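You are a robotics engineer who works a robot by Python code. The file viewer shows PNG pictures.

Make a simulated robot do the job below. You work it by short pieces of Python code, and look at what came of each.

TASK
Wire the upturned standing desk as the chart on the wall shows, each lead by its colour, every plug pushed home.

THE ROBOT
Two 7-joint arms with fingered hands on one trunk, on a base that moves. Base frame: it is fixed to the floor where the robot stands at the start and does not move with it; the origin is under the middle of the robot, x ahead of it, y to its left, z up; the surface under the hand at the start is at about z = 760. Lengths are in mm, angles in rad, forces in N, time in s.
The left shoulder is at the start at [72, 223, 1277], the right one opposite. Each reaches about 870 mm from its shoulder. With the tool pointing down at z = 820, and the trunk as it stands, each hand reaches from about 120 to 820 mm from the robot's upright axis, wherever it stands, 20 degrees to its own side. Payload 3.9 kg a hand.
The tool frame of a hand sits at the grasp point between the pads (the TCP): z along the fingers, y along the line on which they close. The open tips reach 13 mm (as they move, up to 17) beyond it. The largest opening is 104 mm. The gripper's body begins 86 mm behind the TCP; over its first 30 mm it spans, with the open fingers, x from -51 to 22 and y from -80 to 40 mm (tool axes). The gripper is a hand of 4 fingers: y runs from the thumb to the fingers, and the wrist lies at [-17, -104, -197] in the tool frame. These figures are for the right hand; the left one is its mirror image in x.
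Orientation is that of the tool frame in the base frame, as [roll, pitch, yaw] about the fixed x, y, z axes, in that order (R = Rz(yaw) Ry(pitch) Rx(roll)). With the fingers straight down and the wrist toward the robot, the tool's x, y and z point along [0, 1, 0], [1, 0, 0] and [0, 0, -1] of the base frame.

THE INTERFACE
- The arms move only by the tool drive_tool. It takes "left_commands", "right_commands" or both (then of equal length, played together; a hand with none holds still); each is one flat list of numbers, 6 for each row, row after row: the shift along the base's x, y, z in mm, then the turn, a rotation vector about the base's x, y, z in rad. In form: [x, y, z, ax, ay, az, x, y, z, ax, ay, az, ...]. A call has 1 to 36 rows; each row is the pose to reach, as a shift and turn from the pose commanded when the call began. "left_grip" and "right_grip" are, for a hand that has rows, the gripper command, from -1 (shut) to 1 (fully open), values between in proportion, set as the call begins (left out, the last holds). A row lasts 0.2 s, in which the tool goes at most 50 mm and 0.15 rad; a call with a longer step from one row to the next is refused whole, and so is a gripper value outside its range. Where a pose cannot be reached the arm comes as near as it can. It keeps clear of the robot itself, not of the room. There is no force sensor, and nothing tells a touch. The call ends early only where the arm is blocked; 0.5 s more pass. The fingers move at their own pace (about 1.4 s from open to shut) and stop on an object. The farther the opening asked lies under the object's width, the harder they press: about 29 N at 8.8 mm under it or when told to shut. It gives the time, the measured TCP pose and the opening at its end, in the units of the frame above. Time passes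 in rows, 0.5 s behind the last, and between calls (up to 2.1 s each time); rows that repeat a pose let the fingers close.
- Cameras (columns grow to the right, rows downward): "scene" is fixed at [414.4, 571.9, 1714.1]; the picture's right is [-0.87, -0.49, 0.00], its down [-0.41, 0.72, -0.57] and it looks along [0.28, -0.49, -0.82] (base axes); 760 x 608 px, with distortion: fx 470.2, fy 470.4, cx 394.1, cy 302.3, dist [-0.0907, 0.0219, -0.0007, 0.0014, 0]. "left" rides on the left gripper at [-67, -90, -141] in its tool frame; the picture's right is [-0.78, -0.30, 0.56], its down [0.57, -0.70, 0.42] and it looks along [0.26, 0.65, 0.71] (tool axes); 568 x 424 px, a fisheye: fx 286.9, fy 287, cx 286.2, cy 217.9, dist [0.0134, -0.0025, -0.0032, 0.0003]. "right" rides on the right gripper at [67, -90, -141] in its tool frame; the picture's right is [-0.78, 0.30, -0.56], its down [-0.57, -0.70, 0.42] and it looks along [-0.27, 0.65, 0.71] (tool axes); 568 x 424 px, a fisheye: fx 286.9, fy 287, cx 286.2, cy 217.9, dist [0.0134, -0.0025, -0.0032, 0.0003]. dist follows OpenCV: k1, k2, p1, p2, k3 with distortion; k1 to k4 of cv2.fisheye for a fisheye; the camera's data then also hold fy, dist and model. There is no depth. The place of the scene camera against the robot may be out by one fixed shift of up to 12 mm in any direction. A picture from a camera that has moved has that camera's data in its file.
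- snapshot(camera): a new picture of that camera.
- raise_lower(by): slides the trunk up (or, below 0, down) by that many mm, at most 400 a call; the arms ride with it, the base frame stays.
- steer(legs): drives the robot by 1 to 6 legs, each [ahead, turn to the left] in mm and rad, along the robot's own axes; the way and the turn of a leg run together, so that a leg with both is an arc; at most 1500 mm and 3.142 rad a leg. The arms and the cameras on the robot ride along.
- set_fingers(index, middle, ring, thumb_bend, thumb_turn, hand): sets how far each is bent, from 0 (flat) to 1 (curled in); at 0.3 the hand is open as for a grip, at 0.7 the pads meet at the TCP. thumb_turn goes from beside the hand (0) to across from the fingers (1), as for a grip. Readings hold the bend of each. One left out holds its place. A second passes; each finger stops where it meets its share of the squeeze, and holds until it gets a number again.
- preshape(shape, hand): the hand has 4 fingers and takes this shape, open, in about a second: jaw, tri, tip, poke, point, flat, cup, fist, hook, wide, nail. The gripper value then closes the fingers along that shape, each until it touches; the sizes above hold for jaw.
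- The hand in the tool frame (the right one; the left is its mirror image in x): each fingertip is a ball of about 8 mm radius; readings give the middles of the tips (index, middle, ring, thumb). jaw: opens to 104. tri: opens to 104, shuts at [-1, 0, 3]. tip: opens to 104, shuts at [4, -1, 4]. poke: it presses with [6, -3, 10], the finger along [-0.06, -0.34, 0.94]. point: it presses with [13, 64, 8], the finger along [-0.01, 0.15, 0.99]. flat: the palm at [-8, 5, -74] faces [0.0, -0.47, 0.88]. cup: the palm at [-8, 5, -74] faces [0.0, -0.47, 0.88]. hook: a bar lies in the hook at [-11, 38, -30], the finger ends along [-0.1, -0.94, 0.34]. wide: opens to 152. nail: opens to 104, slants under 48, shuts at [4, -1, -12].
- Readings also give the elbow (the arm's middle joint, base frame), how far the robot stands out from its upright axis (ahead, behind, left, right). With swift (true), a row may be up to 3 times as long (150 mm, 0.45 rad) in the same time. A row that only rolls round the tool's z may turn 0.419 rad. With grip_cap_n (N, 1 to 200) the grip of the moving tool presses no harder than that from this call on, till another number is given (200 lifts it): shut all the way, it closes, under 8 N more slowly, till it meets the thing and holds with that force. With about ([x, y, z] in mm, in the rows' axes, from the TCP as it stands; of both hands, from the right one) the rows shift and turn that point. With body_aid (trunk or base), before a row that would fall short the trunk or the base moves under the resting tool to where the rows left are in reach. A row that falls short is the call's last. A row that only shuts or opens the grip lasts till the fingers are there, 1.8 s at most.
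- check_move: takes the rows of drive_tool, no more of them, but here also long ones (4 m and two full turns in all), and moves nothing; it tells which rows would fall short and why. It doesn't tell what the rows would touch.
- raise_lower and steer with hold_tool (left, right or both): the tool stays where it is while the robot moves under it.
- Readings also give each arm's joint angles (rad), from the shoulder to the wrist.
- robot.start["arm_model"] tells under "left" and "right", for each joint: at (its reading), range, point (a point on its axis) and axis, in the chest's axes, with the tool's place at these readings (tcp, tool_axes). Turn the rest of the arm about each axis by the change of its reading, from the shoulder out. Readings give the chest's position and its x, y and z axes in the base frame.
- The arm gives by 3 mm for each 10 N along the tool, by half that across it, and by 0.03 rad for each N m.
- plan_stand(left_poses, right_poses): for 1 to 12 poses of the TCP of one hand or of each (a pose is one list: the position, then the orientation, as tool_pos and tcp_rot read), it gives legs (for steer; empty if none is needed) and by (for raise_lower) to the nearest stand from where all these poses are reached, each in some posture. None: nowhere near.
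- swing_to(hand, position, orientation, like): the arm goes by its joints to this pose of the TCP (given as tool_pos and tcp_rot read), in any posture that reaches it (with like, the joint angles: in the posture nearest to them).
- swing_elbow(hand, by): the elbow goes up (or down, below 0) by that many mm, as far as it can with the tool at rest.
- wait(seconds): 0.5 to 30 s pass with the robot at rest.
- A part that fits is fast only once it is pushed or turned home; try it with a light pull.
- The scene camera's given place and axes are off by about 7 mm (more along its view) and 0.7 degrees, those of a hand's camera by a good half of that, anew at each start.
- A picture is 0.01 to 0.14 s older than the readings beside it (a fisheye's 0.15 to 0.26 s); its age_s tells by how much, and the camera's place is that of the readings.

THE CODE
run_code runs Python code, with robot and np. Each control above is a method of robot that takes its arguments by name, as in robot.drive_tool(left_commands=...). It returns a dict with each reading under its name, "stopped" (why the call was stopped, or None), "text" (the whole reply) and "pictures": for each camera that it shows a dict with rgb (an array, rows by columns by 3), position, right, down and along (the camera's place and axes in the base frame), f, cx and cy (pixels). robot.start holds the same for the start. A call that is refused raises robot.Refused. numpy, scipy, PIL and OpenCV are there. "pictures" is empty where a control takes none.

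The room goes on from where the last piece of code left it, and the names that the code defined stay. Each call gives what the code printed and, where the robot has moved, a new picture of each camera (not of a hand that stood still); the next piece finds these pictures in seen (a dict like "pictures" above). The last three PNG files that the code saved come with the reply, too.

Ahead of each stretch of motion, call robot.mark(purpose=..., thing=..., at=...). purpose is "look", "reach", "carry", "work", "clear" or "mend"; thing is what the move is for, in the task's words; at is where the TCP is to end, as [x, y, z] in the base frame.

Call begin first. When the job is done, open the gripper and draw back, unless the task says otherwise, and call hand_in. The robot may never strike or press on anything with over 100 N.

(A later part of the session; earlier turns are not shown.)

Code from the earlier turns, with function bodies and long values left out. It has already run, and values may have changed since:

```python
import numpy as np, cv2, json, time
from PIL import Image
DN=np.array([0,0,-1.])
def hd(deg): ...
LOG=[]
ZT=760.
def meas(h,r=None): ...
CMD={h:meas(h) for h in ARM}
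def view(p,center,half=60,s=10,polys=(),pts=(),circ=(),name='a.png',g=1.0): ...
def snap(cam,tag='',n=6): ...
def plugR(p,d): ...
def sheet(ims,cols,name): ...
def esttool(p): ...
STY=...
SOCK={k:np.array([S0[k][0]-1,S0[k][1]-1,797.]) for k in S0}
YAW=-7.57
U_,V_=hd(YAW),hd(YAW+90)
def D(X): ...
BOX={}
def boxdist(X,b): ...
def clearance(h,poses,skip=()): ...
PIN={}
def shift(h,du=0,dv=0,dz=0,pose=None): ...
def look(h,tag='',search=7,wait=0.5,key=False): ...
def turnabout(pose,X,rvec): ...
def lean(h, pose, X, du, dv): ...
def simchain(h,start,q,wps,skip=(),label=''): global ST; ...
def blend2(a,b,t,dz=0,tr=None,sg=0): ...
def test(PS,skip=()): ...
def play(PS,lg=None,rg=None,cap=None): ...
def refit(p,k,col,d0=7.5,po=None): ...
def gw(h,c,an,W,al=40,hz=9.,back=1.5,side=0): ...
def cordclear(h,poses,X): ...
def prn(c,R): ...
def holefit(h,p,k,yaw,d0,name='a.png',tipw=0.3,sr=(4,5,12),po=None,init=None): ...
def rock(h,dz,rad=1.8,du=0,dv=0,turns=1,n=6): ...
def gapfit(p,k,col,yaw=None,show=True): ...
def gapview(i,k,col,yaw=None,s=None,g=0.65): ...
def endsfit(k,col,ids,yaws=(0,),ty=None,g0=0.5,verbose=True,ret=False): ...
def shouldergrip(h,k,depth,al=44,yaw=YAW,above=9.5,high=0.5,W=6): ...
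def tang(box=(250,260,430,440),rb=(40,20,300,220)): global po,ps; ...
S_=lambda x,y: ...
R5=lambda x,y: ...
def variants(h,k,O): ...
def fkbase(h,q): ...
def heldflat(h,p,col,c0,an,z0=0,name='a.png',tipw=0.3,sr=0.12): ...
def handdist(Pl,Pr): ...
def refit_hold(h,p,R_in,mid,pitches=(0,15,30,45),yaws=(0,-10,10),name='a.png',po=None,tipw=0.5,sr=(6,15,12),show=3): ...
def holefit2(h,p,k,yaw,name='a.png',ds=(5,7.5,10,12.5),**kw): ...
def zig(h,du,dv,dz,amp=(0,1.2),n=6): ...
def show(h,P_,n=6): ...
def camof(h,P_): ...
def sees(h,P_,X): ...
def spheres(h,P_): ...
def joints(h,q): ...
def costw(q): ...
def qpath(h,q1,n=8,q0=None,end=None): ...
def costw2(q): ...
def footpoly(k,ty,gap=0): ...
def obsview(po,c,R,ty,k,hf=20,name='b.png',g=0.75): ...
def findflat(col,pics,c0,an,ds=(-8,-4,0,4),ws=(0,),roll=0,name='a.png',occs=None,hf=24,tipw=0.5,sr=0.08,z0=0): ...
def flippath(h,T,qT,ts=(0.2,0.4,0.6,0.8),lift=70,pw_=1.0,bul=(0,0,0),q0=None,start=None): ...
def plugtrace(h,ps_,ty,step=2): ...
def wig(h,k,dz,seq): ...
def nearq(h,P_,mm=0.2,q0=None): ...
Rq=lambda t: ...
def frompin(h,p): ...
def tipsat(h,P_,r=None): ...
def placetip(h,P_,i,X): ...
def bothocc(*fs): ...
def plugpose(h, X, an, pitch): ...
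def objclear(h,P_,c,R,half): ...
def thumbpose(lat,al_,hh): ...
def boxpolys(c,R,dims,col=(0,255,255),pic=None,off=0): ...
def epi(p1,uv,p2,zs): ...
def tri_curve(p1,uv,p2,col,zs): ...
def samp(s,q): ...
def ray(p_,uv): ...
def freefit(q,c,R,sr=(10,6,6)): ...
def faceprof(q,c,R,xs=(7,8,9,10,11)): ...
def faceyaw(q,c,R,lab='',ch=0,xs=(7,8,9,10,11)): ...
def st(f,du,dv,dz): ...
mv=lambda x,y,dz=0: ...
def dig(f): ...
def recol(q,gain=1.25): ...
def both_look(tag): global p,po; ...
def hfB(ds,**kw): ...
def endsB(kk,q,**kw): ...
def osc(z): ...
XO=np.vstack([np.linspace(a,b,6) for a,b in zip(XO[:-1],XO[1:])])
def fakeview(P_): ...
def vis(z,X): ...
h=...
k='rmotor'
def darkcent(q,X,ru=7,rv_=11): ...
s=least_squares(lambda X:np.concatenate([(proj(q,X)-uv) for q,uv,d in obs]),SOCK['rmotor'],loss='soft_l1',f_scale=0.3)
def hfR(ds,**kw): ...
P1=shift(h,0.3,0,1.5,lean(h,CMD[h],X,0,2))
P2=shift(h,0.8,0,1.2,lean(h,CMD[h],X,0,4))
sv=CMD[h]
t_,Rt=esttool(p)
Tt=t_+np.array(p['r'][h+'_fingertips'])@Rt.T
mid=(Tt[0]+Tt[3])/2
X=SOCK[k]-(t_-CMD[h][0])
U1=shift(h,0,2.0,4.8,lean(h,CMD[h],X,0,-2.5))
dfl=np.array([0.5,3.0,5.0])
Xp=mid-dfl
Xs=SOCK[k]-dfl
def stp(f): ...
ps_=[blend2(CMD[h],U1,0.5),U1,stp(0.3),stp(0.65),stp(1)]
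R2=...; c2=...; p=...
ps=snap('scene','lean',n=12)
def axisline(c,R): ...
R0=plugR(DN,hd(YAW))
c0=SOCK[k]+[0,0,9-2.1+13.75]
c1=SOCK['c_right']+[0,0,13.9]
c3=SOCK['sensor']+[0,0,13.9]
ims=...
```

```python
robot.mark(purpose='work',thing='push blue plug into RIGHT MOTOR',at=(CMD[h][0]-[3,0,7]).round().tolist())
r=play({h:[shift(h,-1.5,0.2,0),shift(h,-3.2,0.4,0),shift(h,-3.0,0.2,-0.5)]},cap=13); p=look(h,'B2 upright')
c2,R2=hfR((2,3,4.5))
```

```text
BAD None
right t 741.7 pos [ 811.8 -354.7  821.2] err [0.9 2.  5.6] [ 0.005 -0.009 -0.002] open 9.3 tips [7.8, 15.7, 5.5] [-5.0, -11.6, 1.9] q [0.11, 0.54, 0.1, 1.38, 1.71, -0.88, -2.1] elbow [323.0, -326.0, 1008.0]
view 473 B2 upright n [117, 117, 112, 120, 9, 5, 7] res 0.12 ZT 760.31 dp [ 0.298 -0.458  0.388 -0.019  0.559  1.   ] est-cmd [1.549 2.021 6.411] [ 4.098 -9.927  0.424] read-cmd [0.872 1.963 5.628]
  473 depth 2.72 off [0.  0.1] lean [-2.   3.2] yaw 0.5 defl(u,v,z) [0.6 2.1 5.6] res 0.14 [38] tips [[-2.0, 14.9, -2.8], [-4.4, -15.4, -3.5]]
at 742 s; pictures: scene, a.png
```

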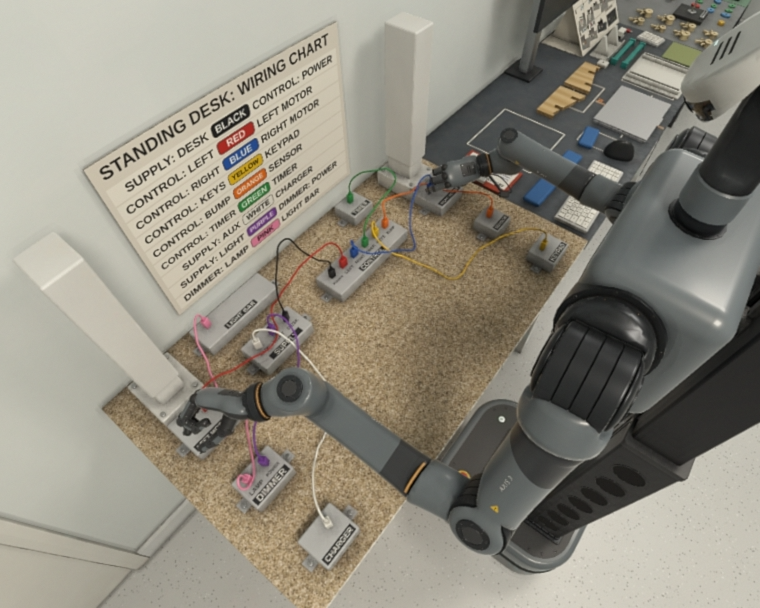

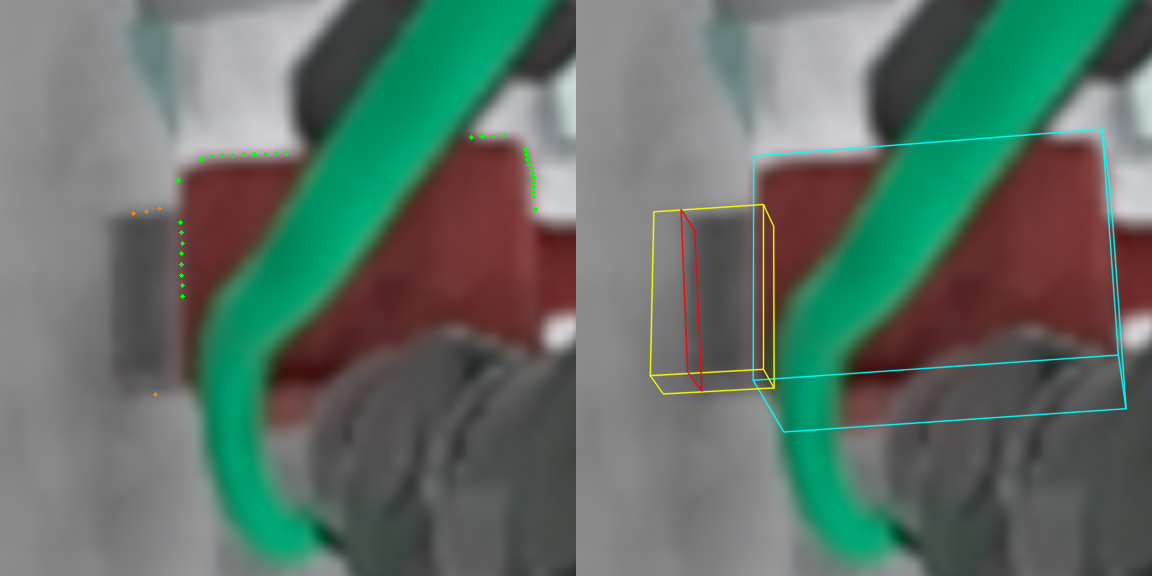

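```python
r=play({h:zig(h,-0.8,-1.0,5.5,amp=(0.9,0.4),n=6)},cap=22); p=look(h,'B2 push4')
c2,R2=hfR((3,4.5,6,8))
```

```text
BAD None
right t 744.0 pos [ 810.6 -353.2  819.6] err [0.6 4.3 9.5] [ 0.008 -0.014  0.001] open 8.5 tips [7.5, 16.5, 4.9] [-6.5, -8.7, 1.1] q [0.11, 0.53, 0.1, 1.37, 1.72, -0.89, -2.12] elbow [320.0, -324.0, 1006.0]
view 474 B2 push4 n [110, 114, 110, 116, 7, 6, 8] res 0.12 ZT 760.31 dp [-0.464  0.288  0.135 -0.263  1.927 -0.845] est-cmd [1.442 4.784 8.533] [  6.453 -13.107   2.863] read-cmd [0.797 4.349 9.528]
  474 depth 3.82 off [-0.2 -0.3] lean [-2.9 -5.1] yaw -0.2 defl(u,v,z) [0.2 4.4 9.5] res 0.10 [27] tips [[-2.7, 14.0, -4.6], [-2.5, -15.1, -3.8]]
at 744 s; pictures: scene, right, a.png
```

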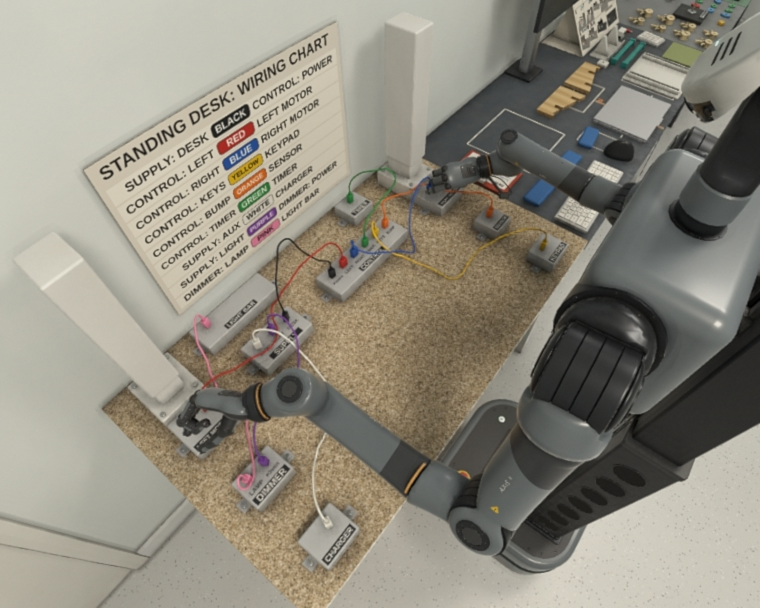

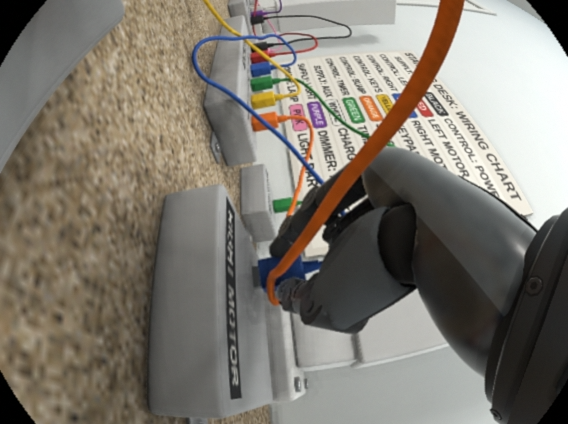

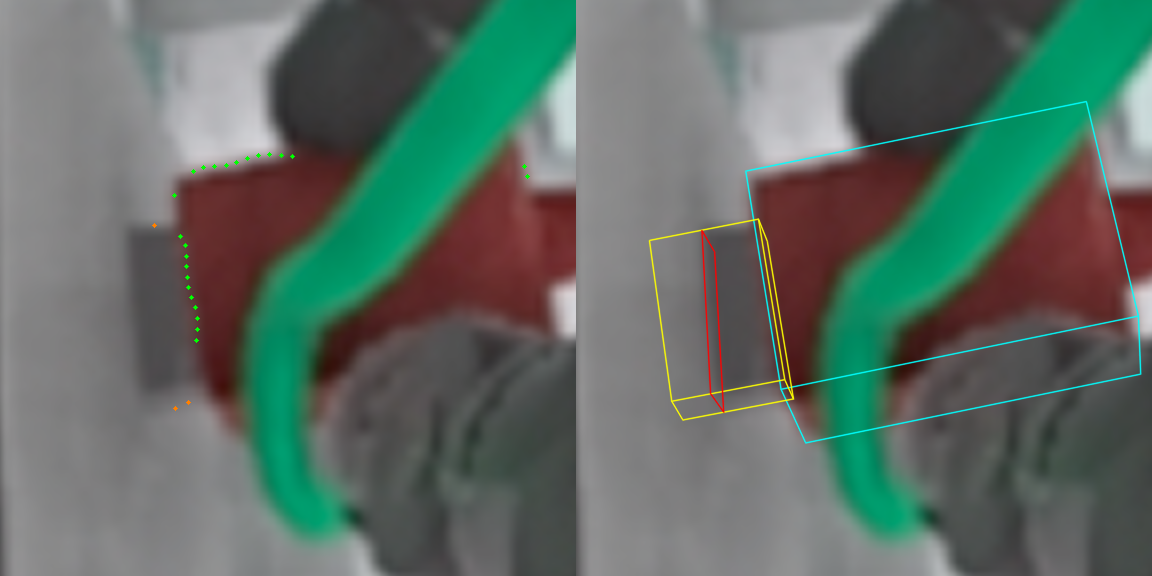

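```python
import inspect
print(CMD['right'][0], meas('right')[0])
print(PIN['right'])
```

```text
[ 810.003 -357.549  810.072] [ 810.8 -353.2  819.6]
{'col': 'red', 'mid': array([-4.765, -0.772, -4.539]), 'R': array([[ 0.733,  0.375, -0.567],
       [-0.362,  0.921,  0.141],
       [ 0.576,  0.102,  0.811]])}
at 744 s; pictures: none, as the robot has not moved
```

```python
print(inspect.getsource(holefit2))
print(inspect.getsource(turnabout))
r_=hfR((3,4,5,6))
from PIL import Image
Image.fromarray(p['rgb']).resize((1136,848),Image.LANCZOS).save('b.png')
s=robot.snapshot(camera='scene')
Image.fromarray(s['pictures']['scene']['rgb']).save('c.png')
```

```text
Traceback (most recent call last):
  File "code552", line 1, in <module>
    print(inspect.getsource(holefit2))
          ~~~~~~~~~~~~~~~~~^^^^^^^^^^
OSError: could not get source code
at 744 s; pictures: none, as the robot has not moved
```

```python
r_=hfR((3,4,5,6))
from PIL import Image
Image.fromarray(p['rgb']).resize((1136,848),Image.LANCZOS).save('b.png')
s=robot.snapshot(camera='scene')
Image.fromarray(s['pictures']['scene']['rgb']).save('c.png')
```

```text
474 depth 3.82 off [-0.2 -0.3] lean [-2.9 -5.1] yaw -0.2 defl(u,v,z) [0.2 4.4 9.5] res 0.10 [27] tips [[-2.7, 14.0, -4.6], [-2.5, -15.1, -3.8]]
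at 744 s; pictures: a.png, b.png, c.png
```

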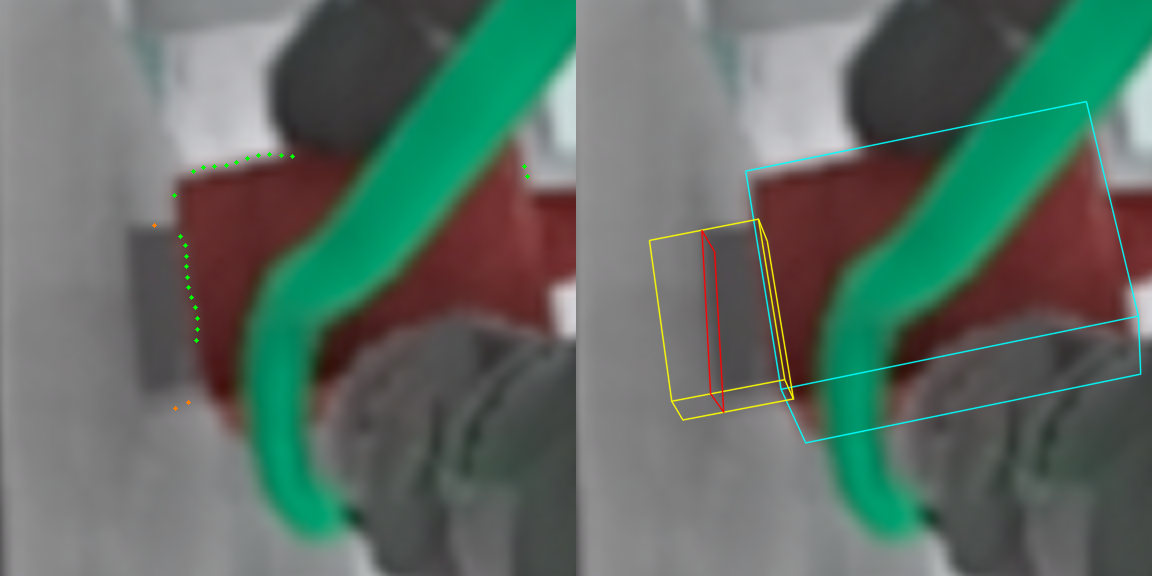

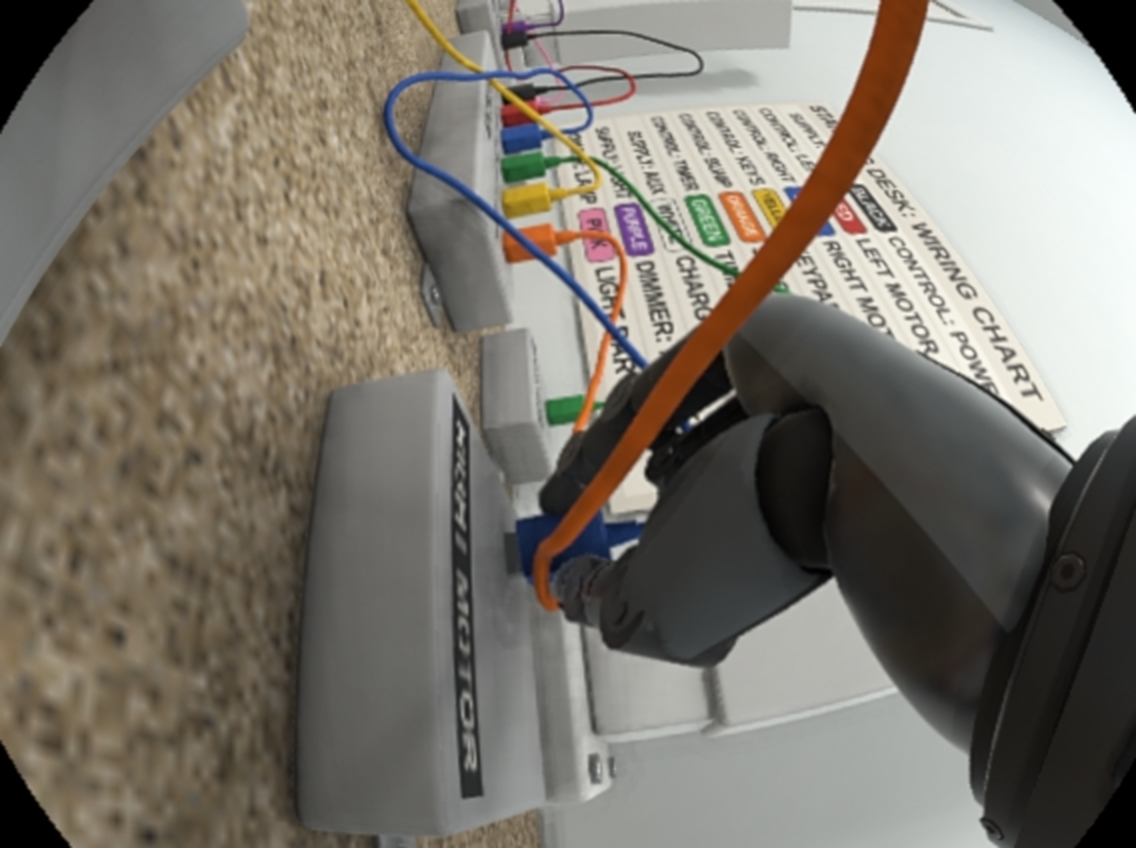

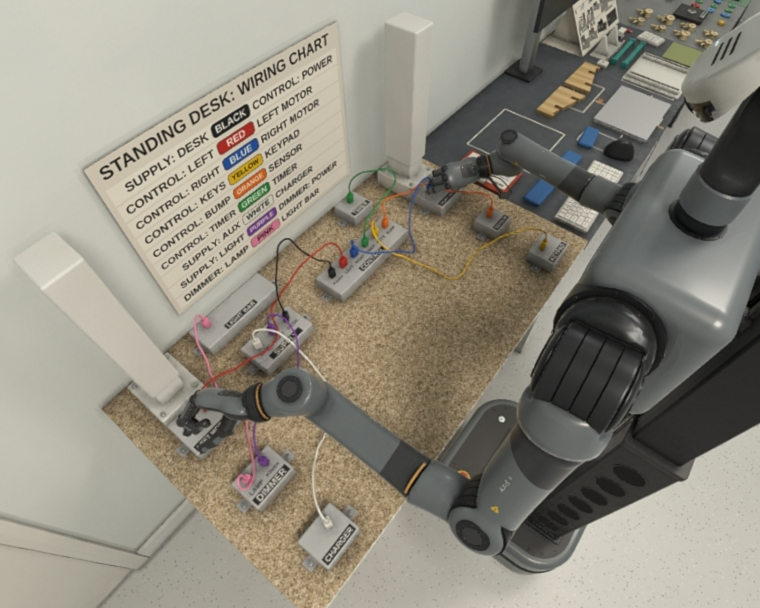

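```python
X=SOCK[k]-(np.array(ST[h+'_tool_pos'])-CMD[h][0]); print(X, SOCK[k])
P1=lean(h,CMD[h],X,1.0,3.5)
print(P1[0]-CMD[h][0], (P1[0]-CMD[h][0])@U_, (P1[0]-CMD[h][0])@V_)
```

```text
[ 816.769 -355.276  786.615] [ 817.566 -350.928  796.143]
[-0.59  -1.357 -0.351] -0.4064782161240009 -1.4226737564339813
at 744 s; pictures: none, as the robot has not moved
```

```python
X=SOCK[k]-[0,0,2]-(np.array(ST[h+'_tool_pos'])-CMD[h][0])
P1=shift(h,-0.3,-0.6,0,lean(h,CMD[h],X,1.0,3.5))
clearance(h,[(P1[0]+np.array(ST[h+'_tool_pos'])-CMD[h][0],P1[1])])
robot.mark(purpose='work',thing='blue plug into RIGHT MOTOR',at=[float(x) for x in (P1[0]+[0,0,8])])
ps=[shift(h,-0.3*f,-0.6*f,0,lean(h,CMD[h],X,1.0*f,3.5*f)) for f in (0.33,0.67,1.0)]
r=play({h:ps})
p=look(h,'rm upright'); r_=hfR((3,4,5,6,8))
```

```text
clear: [('thumbIP', (12.1, 'rmotor', 0)), ('cam', (15.0, 'sensor', 0)), ('idxDIP', (27.3, 'rmotor', 0)), ('thumbbase', (27.6, 'rmotor', 0)), ('idxPIP', (44.6, 'rmotor', 0))]
 ik: maxerr 0.0 0.000 minmargin 0.86 qend [ 0.118  0.506  0.149  1.331  1.75  -0.938 -2.142] elbow [ 326. -317. 1006.]
BAD None
right t 745.3 pos [ 810.3 -356.   817.9] err [1.3 3.6 8.2] [ 0.01  -0.005  0.004] open 8.4 tips [7.5, 16.5, 4.9] [-7.5, -8.5, 0.5] q [0.12, 0.51, 0.14, 1.31, 1.78, -0.94, -2.16] elbow [328.0, -320.0, 1006.0]
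view 475 rm upright n [109, 116, 111, 119, 5, 8, 5, 7] res 0.11 ZT 760.31 dp [-0.744  0.724  0.348 -0.952 -0.242  0.583] est-cmd [1.46  5.282 8.426] [ 8.952 -6.501  5.737] read-cmd [1.314 3.477 8.183]
  475 depth 3.89 off [-0.1 -0.1] lean [-0.5 -1. ] yaw 0.5 defl(u,v,z) [0.8 3.6 8.2] res 0.09 [28] tips [[-2.6, 14.0, -4.3], [-3.7, -15.4, -3.5]]
at 746 s; pictures: scene, right, a.png
```

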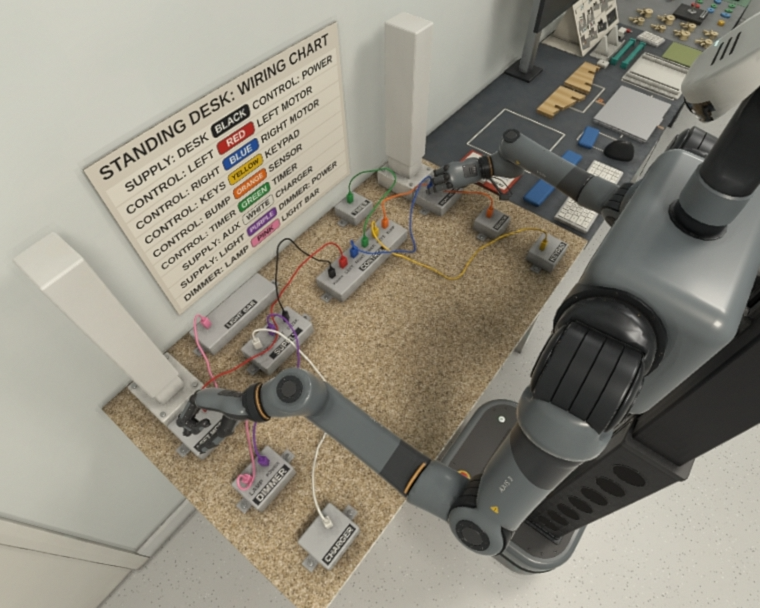

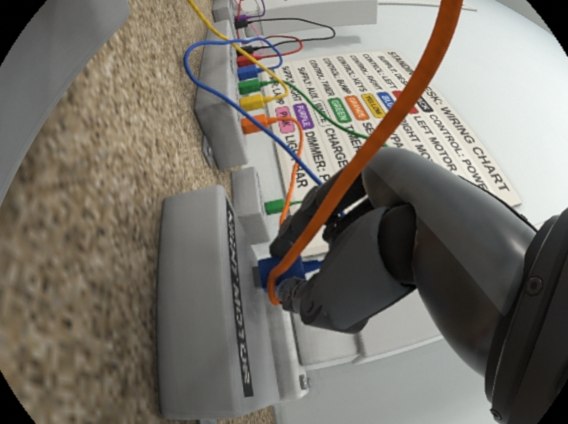

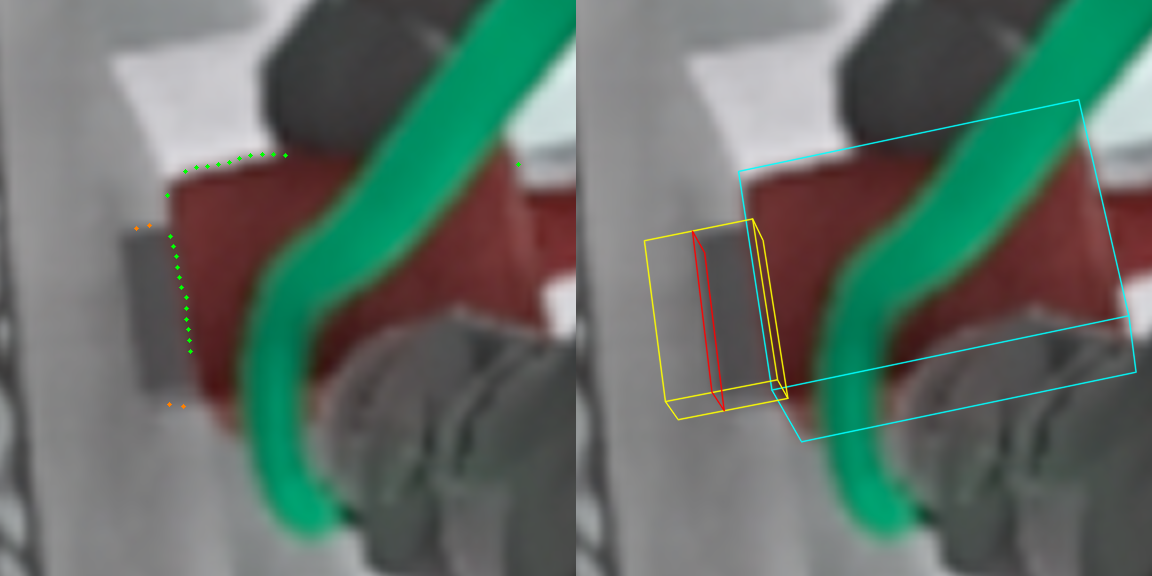

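```python
r=play({h:zig(h,-0.2,-1.2,3.0,amp=(0.6,0.0),n=4)})
p=look(h,'rm press'); r_=hfR((3,4,5,6,8))
```

```text
BAD None
right t 746.8 pos [ 811.5 -354.3  816.6] err [2.9 6.4 9.9] [ 0.011 -0.006  0.008] open 8.3 tips [7.6, 16.4, 5.7] [-7.5, -8.5, 0.5] q [0.13, 0.51, 0.14, 1.3, 1.79, -0.95, -2.17] elbow [331.0, -321.0, 1008.0]
view 476 rm press n [107, 116, 111, 118, 8, 7, 4, 7] res 0.12 ZT 760.31 dp [-0.434 -0.262  0.302 -0.171 -0.18  -1.079] est-cmd [ 1.911  5.72  10.685] [10.297 -8.853  7.944] read-cmd [2.97  6.34  9.883]
  476 depth 3.86 off [ 0.  -0.2] lean [-0.6 -1.1] yaw 0.5 defl(u,v,z) [2.1 6.7 9.9] res 0.11 [27] tips [[-1.2, 13.5, -3.8], [-2.9, -16.0, -3.5]]
at 747 s; pictures: scene, a.png
```

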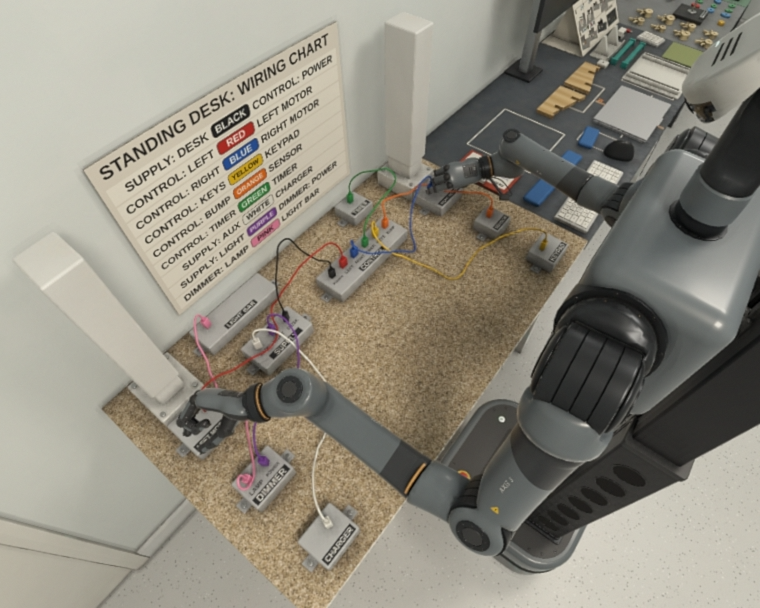

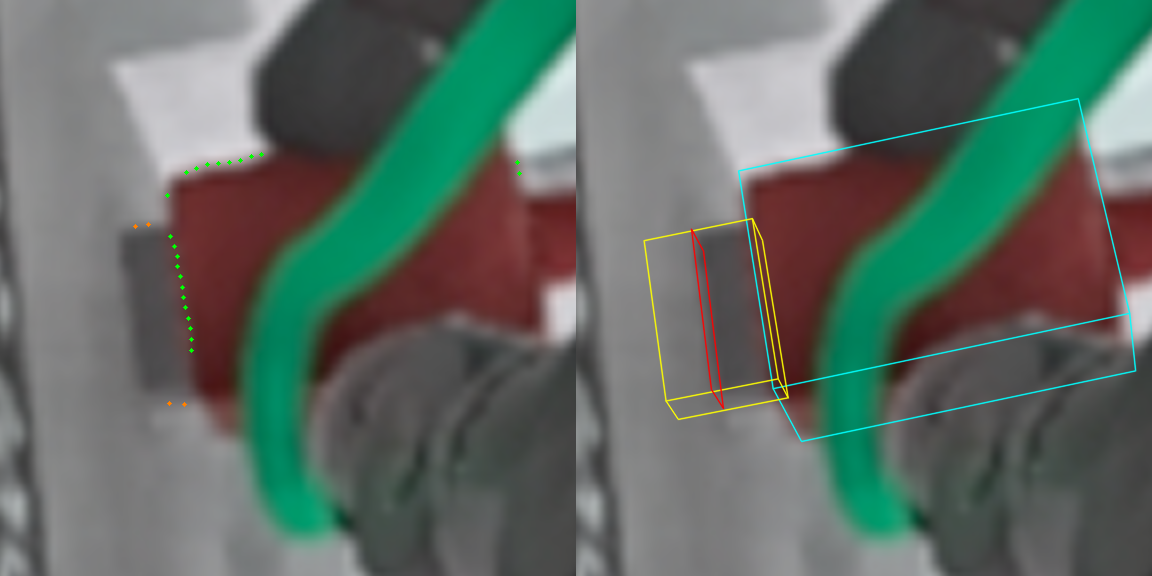

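```python
print(type(LOG), len(LOG))
print(LOG[-1].keys() if isinstance(LOG[-1],dict) else LOG[-1])
print(ST['text'])
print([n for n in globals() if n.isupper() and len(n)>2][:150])
```

```text
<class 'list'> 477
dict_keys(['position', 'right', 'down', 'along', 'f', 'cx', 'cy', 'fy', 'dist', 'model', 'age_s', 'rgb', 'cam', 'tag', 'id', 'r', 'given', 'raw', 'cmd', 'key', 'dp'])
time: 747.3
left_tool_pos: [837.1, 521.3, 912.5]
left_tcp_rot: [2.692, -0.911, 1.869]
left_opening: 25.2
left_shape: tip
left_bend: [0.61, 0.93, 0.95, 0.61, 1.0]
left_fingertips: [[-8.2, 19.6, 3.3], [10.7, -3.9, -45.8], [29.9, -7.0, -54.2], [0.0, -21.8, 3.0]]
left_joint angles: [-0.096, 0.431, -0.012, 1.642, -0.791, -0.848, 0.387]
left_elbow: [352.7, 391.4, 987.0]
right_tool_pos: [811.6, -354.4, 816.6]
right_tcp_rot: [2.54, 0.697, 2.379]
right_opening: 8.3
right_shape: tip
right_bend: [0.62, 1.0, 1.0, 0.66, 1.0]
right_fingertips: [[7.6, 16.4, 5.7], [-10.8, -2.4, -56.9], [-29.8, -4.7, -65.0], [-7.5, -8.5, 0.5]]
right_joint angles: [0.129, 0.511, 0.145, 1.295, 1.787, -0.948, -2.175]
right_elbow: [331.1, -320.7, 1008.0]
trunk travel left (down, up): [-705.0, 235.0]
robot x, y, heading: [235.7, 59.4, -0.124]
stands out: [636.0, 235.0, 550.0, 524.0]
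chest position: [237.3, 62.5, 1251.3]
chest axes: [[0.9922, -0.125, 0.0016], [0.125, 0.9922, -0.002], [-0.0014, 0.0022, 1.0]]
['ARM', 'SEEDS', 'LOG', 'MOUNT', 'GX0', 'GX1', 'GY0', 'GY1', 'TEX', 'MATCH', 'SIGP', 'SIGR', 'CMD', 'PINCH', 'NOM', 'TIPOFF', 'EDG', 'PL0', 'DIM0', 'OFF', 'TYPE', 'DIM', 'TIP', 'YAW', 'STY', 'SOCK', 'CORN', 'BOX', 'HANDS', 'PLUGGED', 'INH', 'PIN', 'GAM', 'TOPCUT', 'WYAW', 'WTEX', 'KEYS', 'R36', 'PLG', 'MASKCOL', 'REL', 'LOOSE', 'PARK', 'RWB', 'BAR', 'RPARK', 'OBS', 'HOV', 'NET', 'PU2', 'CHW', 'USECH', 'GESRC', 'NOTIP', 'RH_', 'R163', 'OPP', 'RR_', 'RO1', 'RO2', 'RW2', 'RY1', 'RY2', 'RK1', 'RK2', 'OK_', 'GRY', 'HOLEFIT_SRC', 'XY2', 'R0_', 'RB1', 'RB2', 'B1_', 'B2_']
at 747 s; pictures: none, as the robot has not moved
```

```python
for q in LOG[380:]:
    try:
        hh=q['cam']; 
        if hh not in ('left','right'): continue
        r0=q['r']; c=q.get('cmd')
        if c is None: continue
        m=np.array(r0[hh+'_tool_pos'])-c[0]
        print(q['id'],hh[0],q['tag'],'t',r0['time'],'defl %.1f %.1f %.1f'%(m@U_,m@V_,m[2]),'z %.1f'%r0[hh+'_tool_pos'][2],'open',r0[hh+'_opening'],r0[hh+'_fingertips'][0],r0[hh+'_fingertips'][3])
    except Exception as e: print(q['id'],e)
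print(STY)
```

```text
381 l K2 hover t 623.2 defl -0.2 0.9 0.9 z 808.4 open 27.3 [-8.9, 20.2, 4.4] [0.1, -23.1, 3.2]
384 l K2 down t 624.1 defl 0.2 0.3 2.2 z 771.0 open 27.2 [-8.9, 20.2, 4.4] [-0.3, -23.4, 3.0]
385 l K2 held t 625.5 defl 0.0 1.7 4.4 z 770.3 open 10.1 [-8.6, 10.4, 4.0] [0.2, -14.6, 1.6]
387 l pre desk t 630.0 defl -1.1 1.2 1.0 z 837.9 open 7.0 [-7.9, 11.4, 5.0] [2.1, -14.3, 2.5]
389 l low before cord t 631.5 defl -0.1 -0.0 2.2 z 830.7 open 7.0 [-7.9, 11.4, 5.0] [2.1, -14.3, 2.5]
391 l over desk hole t 633.1 defl -1.2 1.7 0.9 z 828.3 open 7.6 [-7.9, 11.4, 5.0] [3.7, -13.8, 2.7]
393 l K2 enter t 634.9 defl -0.0 1.7 2.2 z 823.7 open 7.8 [-8.3, 9.9, 4.5] [4.1, -12.6, 2.3]
395 l K2 push t 637.3 defl -0.7 -1.0 4.9 z 821.4 open 7.7 [-8.3, 9.9, 4.5] [4.2, -11.5, 1.7]
397 l K2 push2 t 639.6 defl -1.1 -2.7 7.5 z 819.5 open 7.5 [-7.5, 10.5, 4.2] [3.4, -10.3, 0.9]
399 l K2 push3 t 641.7 defl 0.2 -1.4 7.4 z 816.2 open 7.3 [-7.5, 10.5, 4.2] [3.7, -11.0, 2.2]
401 l K2 push4 t 643.3 defl 0.2 -1.8 9.2 z 816.0 open 7.4 [-7.5, 10.5, 4.2] [3.7, -11.0, 2.2]
403 l after desk t 647.1 defl 1.2 0.7 1.9 z 846.6 open 25.5 [-8.6, 20.0, 3.8] [1.2, -21.6, 3.0]
405 l red hover t 651.7 defl 0.2 2.0 2.2 z 800.5 open 27.9 [-8.5, 21.4, 4.4] [1.1, -24.0, 3.3]
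406 l red down t 654.3 defl -0.1 0.6 3.2 z 771.8 open 29.2 [-9.5, 22.2, 3.7] [-0.7, -22.4, 3.1]
407 l red held t 655.7 defl -0.8 0.4 3.4 z 770.9 open 17.6 [-7.9, 14.9, 3.9] [0.9, -13.2, 1.6]
408 l over left t 660.9 defl 0.3 1.4 0.7 z 835.4 open 18.5 [-7.9, 14.9, 3.9] [-1.5, -15.1, 2.3]
410 l near left t 662.4 defl -0.1 1.0 0.7 z 830.7 open 18.5 [-7.9, 14.9, 3.9] [-1.5, -15.1, 2.3]
412 l red enter t 664.3 defl -1.6 0.1 2.9 z 826.5 open 15.4 [-7.9, 14.9, 3.9] [1.8, -14.0, 2.0]
414 l red lifted t 665.7 defl -1.6 1.6 1.0 z 828.6 open 17.8 [-7.9, 14.9, 3.9] [-1.0, -15.4, 3.3]
416 l red enter2 t 667.9 defl -0.3 0.6 1.2 z 825.8 open 16.7 [-7.9, 14.9, 3.9] [0.4, -13.8, 1.4]
418 l red enter3 t 670.1 defl -0.9 -0.4 3.8 z 825.7 open 16.6 [-7.9, 14.9, 3.9] [1.6, -14.5, 1.4]
420 l red enter4 t 672.0 defl -1.9 -0.8 4.0 z 825.1 open 17.2 [-7.9, 14.9, 3.9] [1.6, -14.5, 1.4]
422 l red push t 674.3 defl -1.4 -1.6 6.9 z 825.1 open 16.6 [-7.9, 14.9, 3.9] [0.1, -13.4, 1.7]
424 l red push2 t 676.2 defl -1.8 -2.2 6.2 z 822.4 open 16.5 [-7.9, 14.9, 3.9] [0.1, -13.4, 1.7]
426 l red push3 t 678.2 defl -1.5 -3.0 8.5 z 821.1 open 16.1 [-7.9, 15.9, 4.3] [0.1, -13.4, 1.7]
428 l red push4 t 680.3 defl -2.6 -1.9 10.5 z 821.1 open 16.1 [-7.7, 15.3, 3.6] [0.1, -13.4, 1.7]
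430 l red push5 t 681.5 defl -2.5 -2.9 7.7 z 818.3 open 16.1 [-7.7, 15.3, 3.6] [0.1, -13.4, 1.7]
432 l red push6 t 683.2 defl -2.8 -2.0 9.3 z 816.9 open 16.1 [-7.7, 15.3, 3.6] [0.1, -13.4, 1.7]
435 l after left t 687.0 defl 0.3 0.5 1.6 z 843.8 open 28.1 [-8.9, 21.0, 3.4] [-0.6, -22.6, 2.7]
437 l blue hover t 691.0 defl 0.6 0.6 2.0 z 800.9 open 28.1 [-8.9, 21.0, 3.4] [-0.6, -22.6, 2.7]
438 l blue down t 693.7 defl 0.1 0.9 2.2 z 771.3 open 28.9 [-8.9, 21.6, 3.8] [0.8, -25.0, 3.2]
439 l blue set t 694.8 defl -0.9 1.7 3.5 z 771.8 open 29.7 [-9.2, 20.1, 3.9] [-0.4, -23.6, 3.4]
440 l blue held t 696.2 defl -0.8 1.3 3.0 z 771.3 open 13.5 [-7.8, 11.9, 3.5] [1.1, -16.9, 3.1]
441 l over right t 700.7 defl -1.3 0.3 2.1 z 836.7 open 12.9 [-8.1, 14.0, 5.0] [-0.1, -17.2, 2.9]
443 r obs t 700.7 defl 1.1 0.8 2.0 z 942.0 open 26.0 [9.7, 19.7, 4.7] [-1.5, -20.6, 2.5]
444 l near right t 701.9 defl -1.0 1.9 1.0 z 829.8 open 12.9 [-8.1, 14.0, 5.0] [-0.1, -17.2, 2.9]
445 r obs t 701.9 defl 1.1 0.8 2.0 z 942.0 open 26.0 [9.7, 19.7, 4.7] [-1.5, -20.6, 2.5]
446 l blue enter t 703.7 defl -1.2 1.0 4.0 z 829.0 open 13.0 [-7.8, 13.8, 4.9] [0.0, -15.9, 3.1]
447 r obs t 703.7 defl 0.8 0.8 2.1 z 942.1 open 26.0 [9.7, 19.7, 4.7] [-1.5, -20.6, 2.5]
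448 l blue push t 706.2 defl -2.3 -1.0 6.9 z 824.4 open 11.8 [-8.3, 14.1, 4.1] [0.8, -14.8, 2.1]
449 r obs t 706.2 defl -1.2 0.1 1.6 z 941.6 open 26.0 [9.7, 19.7, 4.7] [-1.5, -20.6, 2.5]
450 l blue push2 t 708.5 defl -2.3 -2.9 9.9 z 822.4 open 11.8 [-8.3, 14.1, 4.1] [0.8, -14.8, 2.1]
451 r obs t 708.5 defl -1.8 0.3 2.0 z 942.0 open 26.0 [9.7, 19.7, 4.7] [-1.5, -20.6, 2.5]
452 l blue push3 t 710.2 defl -3.7 -3.3 9.3 z 818.8 open 11.8 [-8.3, 14.1, 4.1] [0.8, -14.8, 2.1]
453 r obs t 710.2 defl -2.0 0.5 2.2 z 942.2 open 26.0 [9.7, 19.7, 4.7] [-1.5, -20.6, 2.5]
454 l blue push4 t 711.8 defl -2.7 -1.3 11.9 z 819.6 open 11.8 [-8.3, 14.1, 4.1] [0.8, -14.8, 2.1]
455 r obs t 711.8 defl -1.4 0.4 2.6 z 942.6 open 26.0 [9.7, 19.7, 4.7] [-1.5, -20.6, 2.5]
457 l after right t 715.3 defl -0.4 -0.4 1.8 z 841.9 open 25.2 [-8.2, 19.6, 3.3] [0.0, -21.8, 3.0]
458 r obs t 715.3 defl 0.7 -1.7 2.1 z 942.1 open 26.0 [9.7, 19.7, 4.7] [-1.5, -20.6, 2.5]
459 r B2 hover t 720.1 defl -0.3 0.5 3.1 z 802.1 open 26.7 [8.9, 21.0, 5.2] [0.2, -22.3, 3.2]
460 l obs t 720.1 defl 0.6 0.8 1.2 z 913.5 open 25.2 [-8.2, 19.6, 3.3] [0.0, -21.8, 3.0]
461 r B2 down t 721.5 defl 0.1 1.2 2.3 z 770.7 open 27.0 [8.9, 21.0, 5.2] [1.0, -23.3, 3.7]
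462 r B2 held t 722.9 defl 0.9 -0.5 3.1 z 771.1 open 13.1 [8.3, 11.4, 4.0] [-0.8, -17.9, 2.6]
463 r over rmotor t 727.5 defl -0.0 0.7 1.6 z 842.8 open 13.3 [7.9, 12.2, 3.7] [0.6, -18.2, 2.8]
464 r near rmotor t 728.9 defl 0.4 1.3 1.9 z 831.6 open 13.3 [7.9, 12.2, 3.7] [-1.4, -16.3, 2.8]
465 r at rmotor t 730.2 defl 0.4 0.5 3.1 z 831.0 open 13.3 [7.9, 12.2, 3.7] [-1.4, -16.3, 2.8]
466 r B2 enter t 732.2 defl 0.9 2.3 2.6 z 826.1 open 11.6 [7.9, 12.2, 3.7] [-3.6, -15.5, 1.6]
467 r B2 push t 734.5 defl -1.3 4.4 7.1 z 824.1 open 9.6 [7.9, 14.2, 4.5] [-4.5, -13.2, 2.2]
468 r B2 push2 t 736.7 defl 1.6 4.7 8.6 z 820.6 open 9.9 [8.4, 14.8, 5.0] [-6.3, -10.4, 0.7]
470 r B2 push3 t 738.6 defl 0.2 6.1 9.5 z 820.4 open 10.2 [8.2, 15.5, 4.7] [-5.7, -9.7, 0.6]
471 r B2 turned t 740.8 defl 0.1 2.0 6.1 z 822.2 open 9.3 [7.8, 15.7, 5.5] [-5.0, -11.6, 1.9]
473 r B2 upright t 742.2 defl 0.6 2.1 5.6 z 821.2 open 9.3 [7.8, 15.7, 5.5] [-5.0, -11.6, 1.9]
474 r B2 push4 t 744.5 defl 0.2 4.4 9.5 z 819.6 open 8.5 [7.5, 16.5, 4.9] [-6.5, -8.7, 1.1]
475 r rm upright t 745.8 defl 0.8 3.6 8.2 z 817.9 open 8.3 [7.5, 16.5, 4.9] [-7.5, -8.5, 0.5]
476 r rm press t 747.3 defl 2.1 6.7 9.9 z 816.6 open 8.3 [7.6, 16.4, 5.7] [-7.5, -8.5, 0.5]
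{'c_power': 'barrel', 'c_left': 'flat', 'c_right': 'flat', 'c_timer': 'net', 'c_keys': 'usb', 'c_bump': 'usb', 's_aux': 'barrel', 's_light': 'barrel', 's_desk': 'barrel', 'lightbar': 'barrel', 'lmotor': 'flat', 'd_lamp': 'barrel', 'd_power': 'barrel', 'timer': 'net', 'rmotor': 'flat', 'charger': 'barrel', 'keypad': 'usb', 'sensor': 'usb'}
at 747 s; pictures: none, as the robot has not moved
```

```python
r=play({h:[CMD[h]]+zig(h,-0.5,-0.2,2.0,amp=(0.0,1.2),n=4)},rg=-1,cap=29)
p=look(h,'rm press2'); r_=hfR((3,4,5,6,8))
```

```text
BAD None
right t 748.7 pos [ 809.9 -355.5  815.2] err [ 1.8  5.4 10.5] [ 0.013 -0.009  0.005] open 8.2 tips [7.9, 16.6, 5.8] [-8.6, -7.2, -1.3] q [0.13, 0.51, 0.15, 1.29, 1.79, -0.95, -2.18] elbow [328.0, -321.0, 1009.0]
view 477 rm press2 n [102, 109, 104, 109, 8, 7, 4, 7] res 0.12 ZT 760.31 dp [-0.465  0.297  0.188  0.199  0.504 -0.353] est-cmd [ 1.59   6.125 10.163] [11.85  -8.855  6.786] read-cmd [ 1.892  5.373 10.483]
  477 depth 4.30 off [ 0.  -0.3] lean [ 0.2 -3.4] yaw 0.2 defl(u,v,z) [ 1.2  5.6 10.5] res 0.10 [22] tips [[0.4, 13.2, -4.5], [-2.6, -16.4, -4.4]]
at 749 s; pictures: scene, a.png
```

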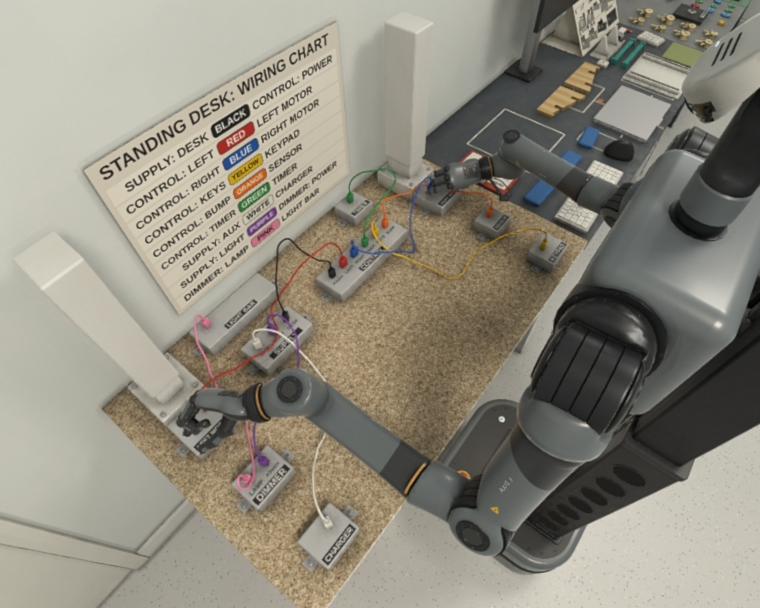

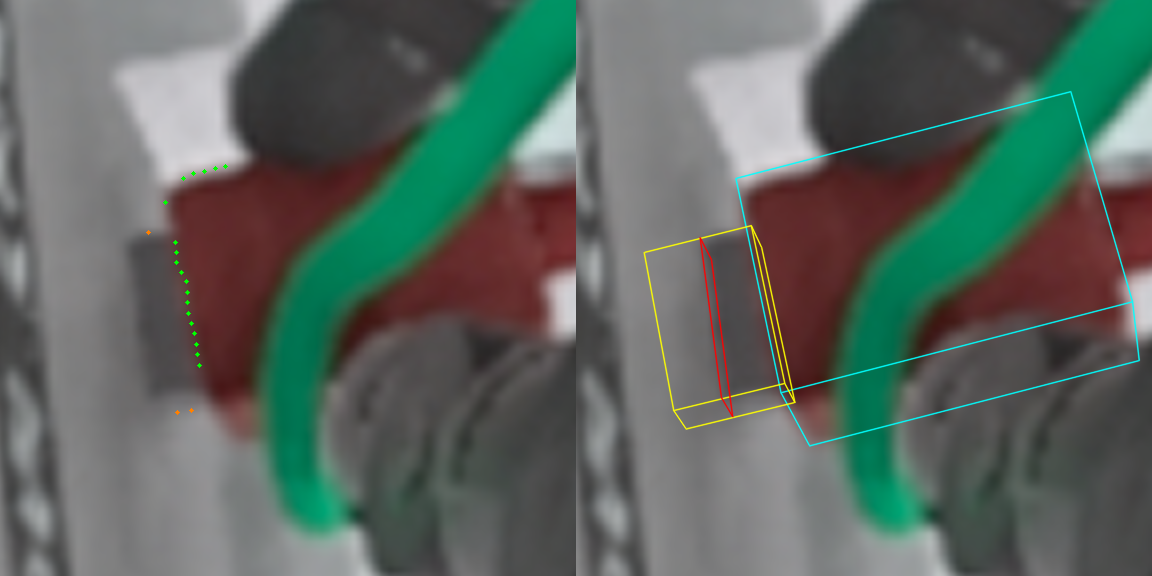

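```python
r=play({h:zig(h,-0.2,-2.4,1.6,amp=(0.7,0.0),n=4)})
p=look(h,'rm press3'); r_=hfR((3,4,5,6,8))
```

```text
BAD None
right t 750.3 pos [ 809.  -356.7  813.7] err [ 1.4  6.5 10.6] [ 0.015 -0.01   0.008] open 8.5 tips [8.2, 17.6, 5.9] [-8.5, -5.7, -0.8] q [0.13, 0.51, 0.15, 1.28, 1.79, -0.96, -2.19] elbow [332.0, -320.0, 1008.0]
view 478 rm press3 n [104, 110, 105, 109, 6, 6, 8] res 0.12 ZT 760.31 dp [-0.031  1.041  0.155  0.063 -0.049 -0.243] est-cmd [ 1.718  7.374 11.032] [13.599 -9.971  8.488] read-cmd [ 1.407  6.425 10.483]
  478 depth 4.33 off [-0.1 -0.1] lean [-0.7 -2.3] yaw -0.3 defl(u,v,z) [ 0.5  6.6 10.5] res 0.14 [22] tips [[1.2, 13.3, -5.0], [-2.4, -15.9, -4.1]]
at 751 s; pictures: scene, a.png
```

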